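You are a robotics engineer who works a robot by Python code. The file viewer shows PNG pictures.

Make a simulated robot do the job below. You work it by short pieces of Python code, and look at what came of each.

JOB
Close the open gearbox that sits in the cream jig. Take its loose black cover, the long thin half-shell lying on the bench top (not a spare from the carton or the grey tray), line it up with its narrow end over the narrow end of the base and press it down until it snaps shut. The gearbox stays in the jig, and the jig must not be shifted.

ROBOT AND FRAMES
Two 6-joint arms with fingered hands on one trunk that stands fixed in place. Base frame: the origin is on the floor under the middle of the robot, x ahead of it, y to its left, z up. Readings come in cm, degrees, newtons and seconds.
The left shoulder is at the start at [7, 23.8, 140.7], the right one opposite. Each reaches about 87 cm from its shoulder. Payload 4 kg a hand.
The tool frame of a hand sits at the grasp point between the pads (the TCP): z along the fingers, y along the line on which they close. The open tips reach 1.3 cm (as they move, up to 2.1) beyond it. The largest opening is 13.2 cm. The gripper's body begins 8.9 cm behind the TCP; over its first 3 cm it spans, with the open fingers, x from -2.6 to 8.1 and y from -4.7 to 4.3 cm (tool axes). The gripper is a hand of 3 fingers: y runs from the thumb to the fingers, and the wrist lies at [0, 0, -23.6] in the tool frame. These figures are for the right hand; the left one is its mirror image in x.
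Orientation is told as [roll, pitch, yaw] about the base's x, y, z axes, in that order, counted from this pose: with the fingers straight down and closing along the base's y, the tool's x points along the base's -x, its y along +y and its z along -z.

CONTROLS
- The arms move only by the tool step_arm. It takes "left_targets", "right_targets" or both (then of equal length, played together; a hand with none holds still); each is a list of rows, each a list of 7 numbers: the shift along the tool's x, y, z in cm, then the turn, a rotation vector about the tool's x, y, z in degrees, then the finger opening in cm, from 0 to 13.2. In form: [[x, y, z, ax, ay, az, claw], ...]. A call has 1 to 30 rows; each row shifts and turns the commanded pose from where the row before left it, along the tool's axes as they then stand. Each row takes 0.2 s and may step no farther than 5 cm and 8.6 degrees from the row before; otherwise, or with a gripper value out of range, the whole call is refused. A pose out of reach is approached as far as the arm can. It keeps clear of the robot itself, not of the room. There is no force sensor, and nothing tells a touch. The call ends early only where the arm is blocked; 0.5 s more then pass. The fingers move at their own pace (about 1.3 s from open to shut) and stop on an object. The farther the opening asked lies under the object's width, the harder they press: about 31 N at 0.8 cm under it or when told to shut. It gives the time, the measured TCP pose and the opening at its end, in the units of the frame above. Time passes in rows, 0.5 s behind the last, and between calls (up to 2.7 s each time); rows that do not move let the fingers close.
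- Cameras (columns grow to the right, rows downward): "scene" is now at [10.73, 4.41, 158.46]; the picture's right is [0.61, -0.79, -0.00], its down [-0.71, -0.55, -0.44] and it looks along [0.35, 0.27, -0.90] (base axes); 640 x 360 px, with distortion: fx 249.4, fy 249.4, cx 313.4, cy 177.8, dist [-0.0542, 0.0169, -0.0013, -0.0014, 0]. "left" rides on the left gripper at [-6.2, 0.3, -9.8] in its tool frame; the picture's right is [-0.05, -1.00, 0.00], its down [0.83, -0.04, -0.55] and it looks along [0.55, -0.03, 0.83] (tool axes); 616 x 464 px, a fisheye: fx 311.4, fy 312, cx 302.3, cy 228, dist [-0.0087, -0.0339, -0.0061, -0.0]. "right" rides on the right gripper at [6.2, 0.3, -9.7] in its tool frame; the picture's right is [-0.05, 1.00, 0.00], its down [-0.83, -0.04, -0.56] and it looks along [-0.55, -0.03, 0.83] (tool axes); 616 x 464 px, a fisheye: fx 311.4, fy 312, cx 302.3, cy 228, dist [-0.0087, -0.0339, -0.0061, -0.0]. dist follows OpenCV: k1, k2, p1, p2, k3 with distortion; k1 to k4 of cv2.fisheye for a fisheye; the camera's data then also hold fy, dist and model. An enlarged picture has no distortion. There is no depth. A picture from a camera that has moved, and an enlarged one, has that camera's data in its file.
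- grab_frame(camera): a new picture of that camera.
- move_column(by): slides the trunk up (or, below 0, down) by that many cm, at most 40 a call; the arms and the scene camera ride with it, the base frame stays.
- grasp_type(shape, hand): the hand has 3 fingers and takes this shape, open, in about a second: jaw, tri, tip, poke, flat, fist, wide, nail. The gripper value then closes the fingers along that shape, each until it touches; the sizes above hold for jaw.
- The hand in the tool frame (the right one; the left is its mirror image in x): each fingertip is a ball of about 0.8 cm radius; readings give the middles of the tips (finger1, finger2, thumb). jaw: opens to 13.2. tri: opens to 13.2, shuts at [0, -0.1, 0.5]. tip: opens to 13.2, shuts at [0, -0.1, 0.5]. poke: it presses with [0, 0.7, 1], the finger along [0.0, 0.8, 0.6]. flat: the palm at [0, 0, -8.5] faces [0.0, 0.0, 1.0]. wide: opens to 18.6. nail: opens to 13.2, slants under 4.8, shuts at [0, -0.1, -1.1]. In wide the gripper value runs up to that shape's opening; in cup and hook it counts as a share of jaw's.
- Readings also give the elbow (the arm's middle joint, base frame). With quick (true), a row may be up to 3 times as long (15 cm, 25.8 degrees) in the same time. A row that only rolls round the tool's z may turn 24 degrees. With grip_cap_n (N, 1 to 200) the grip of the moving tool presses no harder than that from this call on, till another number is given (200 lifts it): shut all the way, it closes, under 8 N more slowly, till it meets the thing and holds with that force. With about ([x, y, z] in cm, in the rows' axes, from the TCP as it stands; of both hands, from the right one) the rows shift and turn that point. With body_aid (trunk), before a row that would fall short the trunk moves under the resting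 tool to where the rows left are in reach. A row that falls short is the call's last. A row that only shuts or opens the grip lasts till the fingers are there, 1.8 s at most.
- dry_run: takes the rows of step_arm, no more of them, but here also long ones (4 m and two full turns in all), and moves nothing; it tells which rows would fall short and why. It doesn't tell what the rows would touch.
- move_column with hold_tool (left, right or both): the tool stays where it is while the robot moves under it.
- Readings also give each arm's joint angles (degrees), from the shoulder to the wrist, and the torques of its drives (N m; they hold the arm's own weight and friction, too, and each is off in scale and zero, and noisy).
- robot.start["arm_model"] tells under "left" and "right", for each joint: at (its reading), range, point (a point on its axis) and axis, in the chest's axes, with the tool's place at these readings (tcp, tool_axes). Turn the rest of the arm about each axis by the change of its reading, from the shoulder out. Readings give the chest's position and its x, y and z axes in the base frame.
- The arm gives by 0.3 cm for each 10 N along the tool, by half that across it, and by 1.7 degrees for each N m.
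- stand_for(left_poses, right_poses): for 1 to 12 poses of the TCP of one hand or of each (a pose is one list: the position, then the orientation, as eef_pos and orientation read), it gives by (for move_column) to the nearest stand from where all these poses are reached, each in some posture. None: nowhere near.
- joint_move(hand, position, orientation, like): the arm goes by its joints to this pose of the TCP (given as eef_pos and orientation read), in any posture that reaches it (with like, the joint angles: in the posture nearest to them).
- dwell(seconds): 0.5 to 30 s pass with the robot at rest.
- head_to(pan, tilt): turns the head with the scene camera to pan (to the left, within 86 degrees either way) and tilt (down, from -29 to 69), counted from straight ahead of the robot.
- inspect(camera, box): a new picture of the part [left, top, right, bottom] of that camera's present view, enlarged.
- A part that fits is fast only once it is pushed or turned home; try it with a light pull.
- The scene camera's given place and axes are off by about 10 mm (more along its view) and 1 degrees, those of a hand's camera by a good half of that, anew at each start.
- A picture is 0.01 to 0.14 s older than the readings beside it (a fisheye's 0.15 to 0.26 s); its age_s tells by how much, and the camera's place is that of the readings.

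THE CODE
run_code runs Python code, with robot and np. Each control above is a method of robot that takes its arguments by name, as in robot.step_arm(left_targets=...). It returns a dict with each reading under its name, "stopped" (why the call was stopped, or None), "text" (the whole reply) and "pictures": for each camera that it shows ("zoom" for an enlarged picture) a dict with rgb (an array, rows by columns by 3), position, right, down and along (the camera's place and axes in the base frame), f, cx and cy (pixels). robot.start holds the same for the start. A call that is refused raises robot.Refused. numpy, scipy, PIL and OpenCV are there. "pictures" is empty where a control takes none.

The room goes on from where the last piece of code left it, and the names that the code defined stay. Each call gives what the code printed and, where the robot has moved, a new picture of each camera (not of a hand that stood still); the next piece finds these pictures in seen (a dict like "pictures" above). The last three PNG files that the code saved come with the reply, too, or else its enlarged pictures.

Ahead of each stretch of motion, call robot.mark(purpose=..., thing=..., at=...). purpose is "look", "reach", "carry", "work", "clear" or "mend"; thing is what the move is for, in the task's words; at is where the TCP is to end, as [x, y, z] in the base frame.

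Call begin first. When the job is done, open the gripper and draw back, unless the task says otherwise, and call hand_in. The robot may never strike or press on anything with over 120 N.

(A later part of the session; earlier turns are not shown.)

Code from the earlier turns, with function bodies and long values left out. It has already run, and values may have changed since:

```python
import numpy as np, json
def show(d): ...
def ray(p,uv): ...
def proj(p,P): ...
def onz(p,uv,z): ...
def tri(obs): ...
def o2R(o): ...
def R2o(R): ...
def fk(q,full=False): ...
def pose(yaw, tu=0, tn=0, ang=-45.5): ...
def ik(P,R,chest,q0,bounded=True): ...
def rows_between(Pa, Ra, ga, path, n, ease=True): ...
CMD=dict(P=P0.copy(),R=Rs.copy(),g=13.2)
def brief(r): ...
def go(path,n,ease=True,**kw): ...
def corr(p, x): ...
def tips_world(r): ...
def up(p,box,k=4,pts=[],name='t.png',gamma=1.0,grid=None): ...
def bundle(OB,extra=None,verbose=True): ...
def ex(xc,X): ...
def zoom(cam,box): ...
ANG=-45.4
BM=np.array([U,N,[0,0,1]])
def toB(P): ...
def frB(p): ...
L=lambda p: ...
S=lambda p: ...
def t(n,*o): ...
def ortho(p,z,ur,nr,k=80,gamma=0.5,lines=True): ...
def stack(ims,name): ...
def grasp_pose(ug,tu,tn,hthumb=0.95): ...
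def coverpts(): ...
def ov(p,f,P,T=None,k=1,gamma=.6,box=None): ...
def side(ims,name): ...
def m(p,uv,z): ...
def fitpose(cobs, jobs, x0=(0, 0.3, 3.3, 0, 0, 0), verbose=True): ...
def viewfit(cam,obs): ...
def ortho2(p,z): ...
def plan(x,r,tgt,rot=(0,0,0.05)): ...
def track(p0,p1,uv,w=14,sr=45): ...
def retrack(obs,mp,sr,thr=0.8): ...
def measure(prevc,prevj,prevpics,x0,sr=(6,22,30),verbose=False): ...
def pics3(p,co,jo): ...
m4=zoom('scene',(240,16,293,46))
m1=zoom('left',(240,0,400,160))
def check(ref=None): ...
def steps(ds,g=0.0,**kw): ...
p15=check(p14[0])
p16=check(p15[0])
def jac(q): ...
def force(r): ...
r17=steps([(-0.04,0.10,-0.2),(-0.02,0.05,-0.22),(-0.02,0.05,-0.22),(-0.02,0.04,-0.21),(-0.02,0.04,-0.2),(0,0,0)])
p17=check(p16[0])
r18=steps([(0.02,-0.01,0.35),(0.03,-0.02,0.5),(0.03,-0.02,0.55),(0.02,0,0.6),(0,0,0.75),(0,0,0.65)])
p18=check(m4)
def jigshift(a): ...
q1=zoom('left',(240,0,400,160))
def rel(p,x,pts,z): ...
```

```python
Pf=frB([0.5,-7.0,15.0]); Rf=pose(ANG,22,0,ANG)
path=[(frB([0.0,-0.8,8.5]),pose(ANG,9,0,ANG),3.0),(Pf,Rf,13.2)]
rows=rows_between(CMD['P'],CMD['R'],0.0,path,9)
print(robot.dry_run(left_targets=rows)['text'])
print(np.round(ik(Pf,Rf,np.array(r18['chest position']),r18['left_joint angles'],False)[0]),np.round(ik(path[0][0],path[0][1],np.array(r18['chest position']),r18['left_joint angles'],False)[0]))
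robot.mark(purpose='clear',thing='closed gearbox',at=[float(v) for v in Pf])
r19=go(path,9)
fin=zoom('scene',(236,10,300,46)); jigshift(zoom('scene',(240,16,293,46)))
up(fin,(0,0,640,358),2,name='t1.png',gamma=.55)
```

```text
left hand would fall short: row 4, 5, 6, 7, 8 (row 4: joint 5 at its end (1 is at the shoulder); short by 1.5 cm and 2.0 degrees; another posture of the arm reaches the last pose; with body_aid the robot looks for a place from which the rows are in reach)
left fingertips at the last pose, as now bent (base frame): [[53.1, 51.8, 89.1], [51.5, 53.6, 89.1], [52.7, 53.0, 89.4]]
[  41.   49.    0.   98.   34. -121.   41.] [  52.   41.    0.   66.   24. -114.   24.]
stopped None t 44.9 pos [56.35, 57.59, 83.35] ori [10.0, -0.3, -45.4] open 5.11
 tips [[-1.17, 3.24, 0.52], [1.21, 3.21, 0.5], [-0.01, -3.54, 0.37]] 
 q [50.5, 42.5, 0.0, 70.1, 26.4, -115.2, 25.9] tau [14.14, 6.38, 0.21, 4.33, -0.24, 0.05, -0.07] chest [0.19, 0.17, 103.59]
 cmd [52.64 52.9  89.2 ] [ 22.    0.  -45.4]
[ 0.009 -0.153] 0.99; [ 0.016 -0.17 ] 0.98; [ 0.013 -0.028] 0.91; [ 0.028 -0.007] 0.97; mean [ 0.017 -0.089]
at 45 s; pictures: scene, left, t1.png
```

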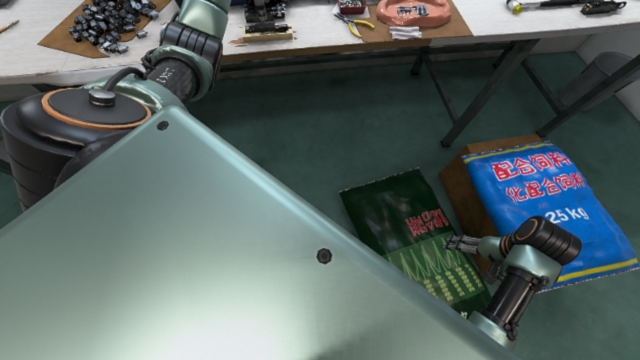

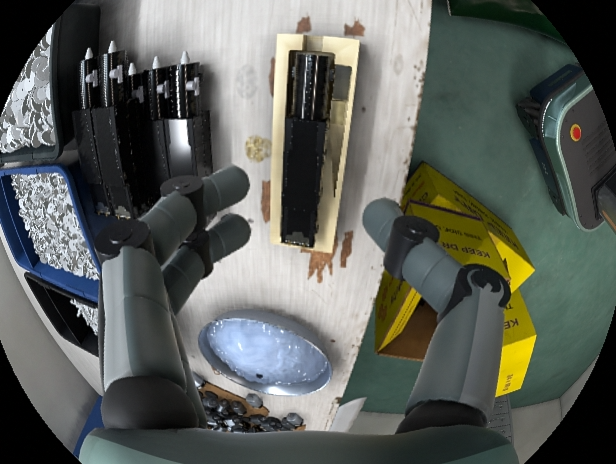

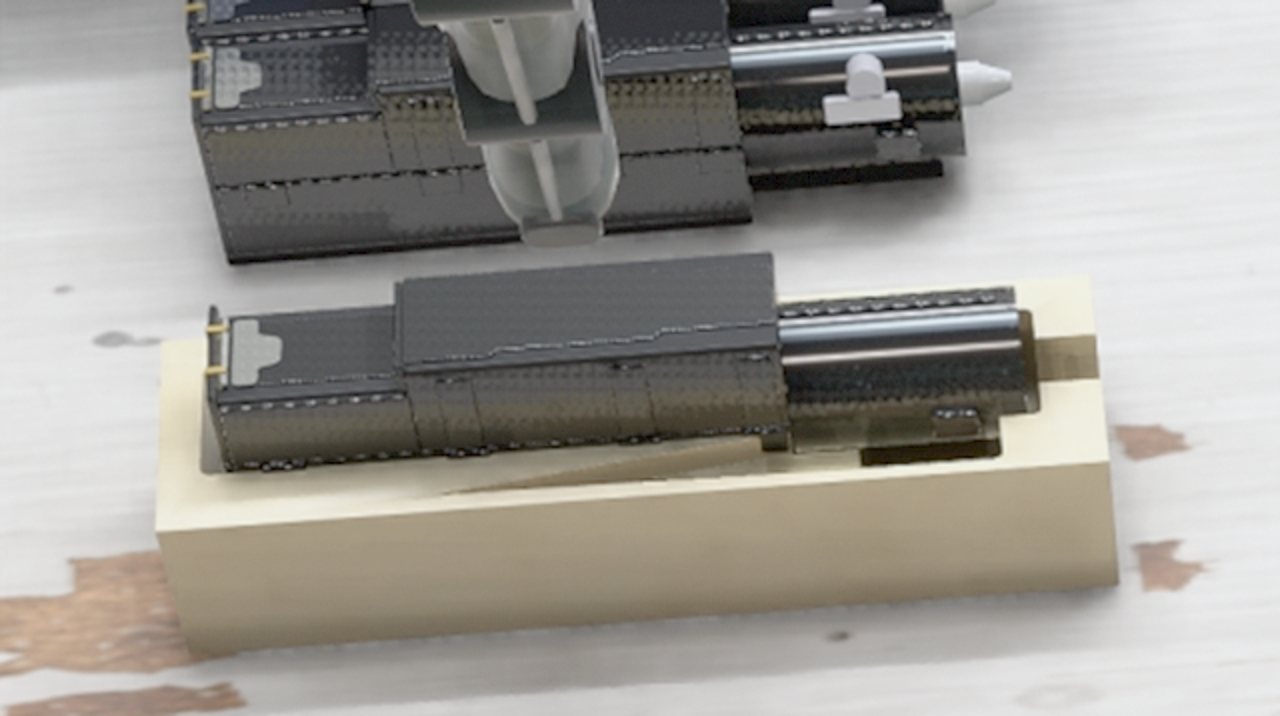

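```python
robot.mark(purpose='clear',thing='closed gearbox',at=[56.35,57.6,98.4])
r20=robot.move_column(by=15)
r21=robot.step_arm(left_targets=[[0,0,0,0,0,0,13.2]]); brief(r21)
p=robot.grab_frame(camera='left')['pictures']['left']
c=proj(L(p),frB([0,0,2.5])); print(c)
f1_=zoom('left',(int(c[0]-75),max(0,int(c[1]-75)),int(c[0]+75),max(0,int(c[1]-75))+150))
up(f1_,(100,0,516,616),2,name='t1.png',gamma=.55)
```

```text
stopped None t 48.5 pos [56.29, 57.53, 98.23] ori [10.0, -0.3, -45.4] open 13.14
 tips [[-1.22, 7.43, 0.48], [1.19, 7.36, 0.46], [-0.05, -7.46, 0.39]] 
 q [50.5, 42.7, 0.0, 70.2, 26.6, -115.3, 25.9] tau [13.39, 6.4, 0.02, 4.88, -0.14, -0.03, -0.09] chest [0.34, 0.06, 118.62]
 cmd [52.64 52.9  89.2 ] [ 22.    0.  -45.4]
[330.30796557 107.35857225]
at 49 s; pictures: scene, right, left, t1.png
```

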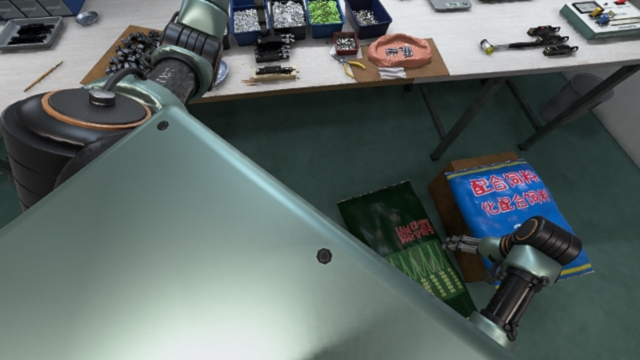

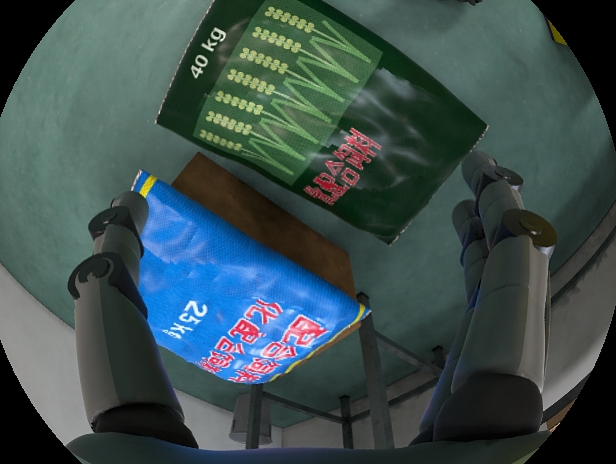

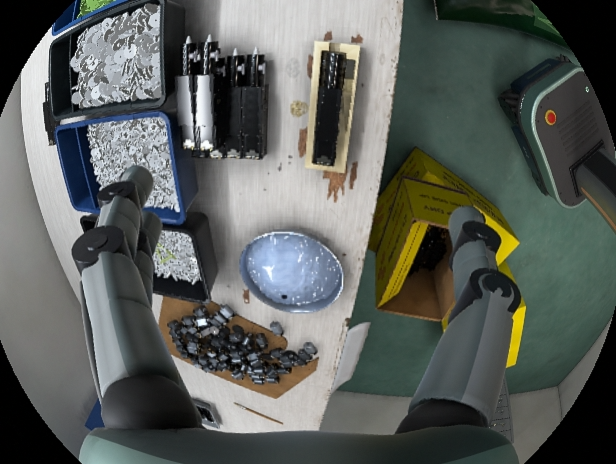

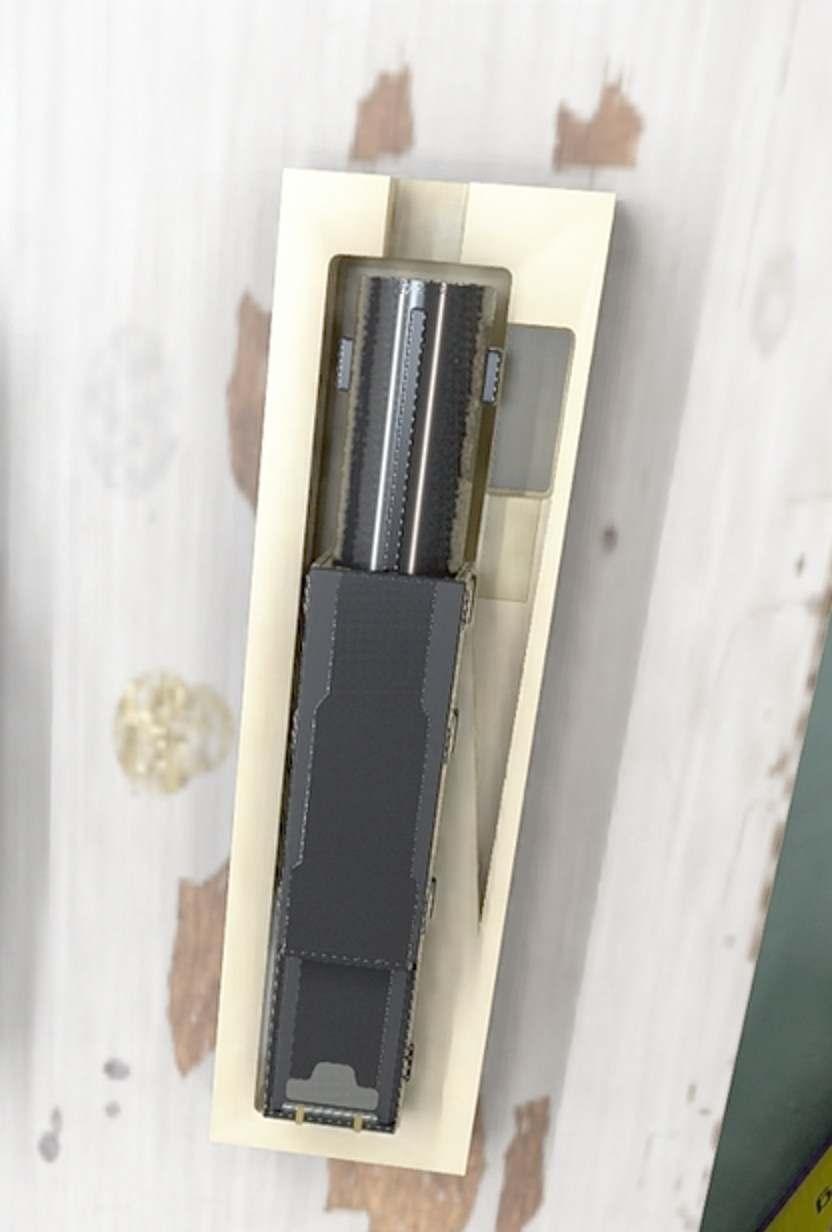

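Request:
hand_in()

```text
Handed in.
```

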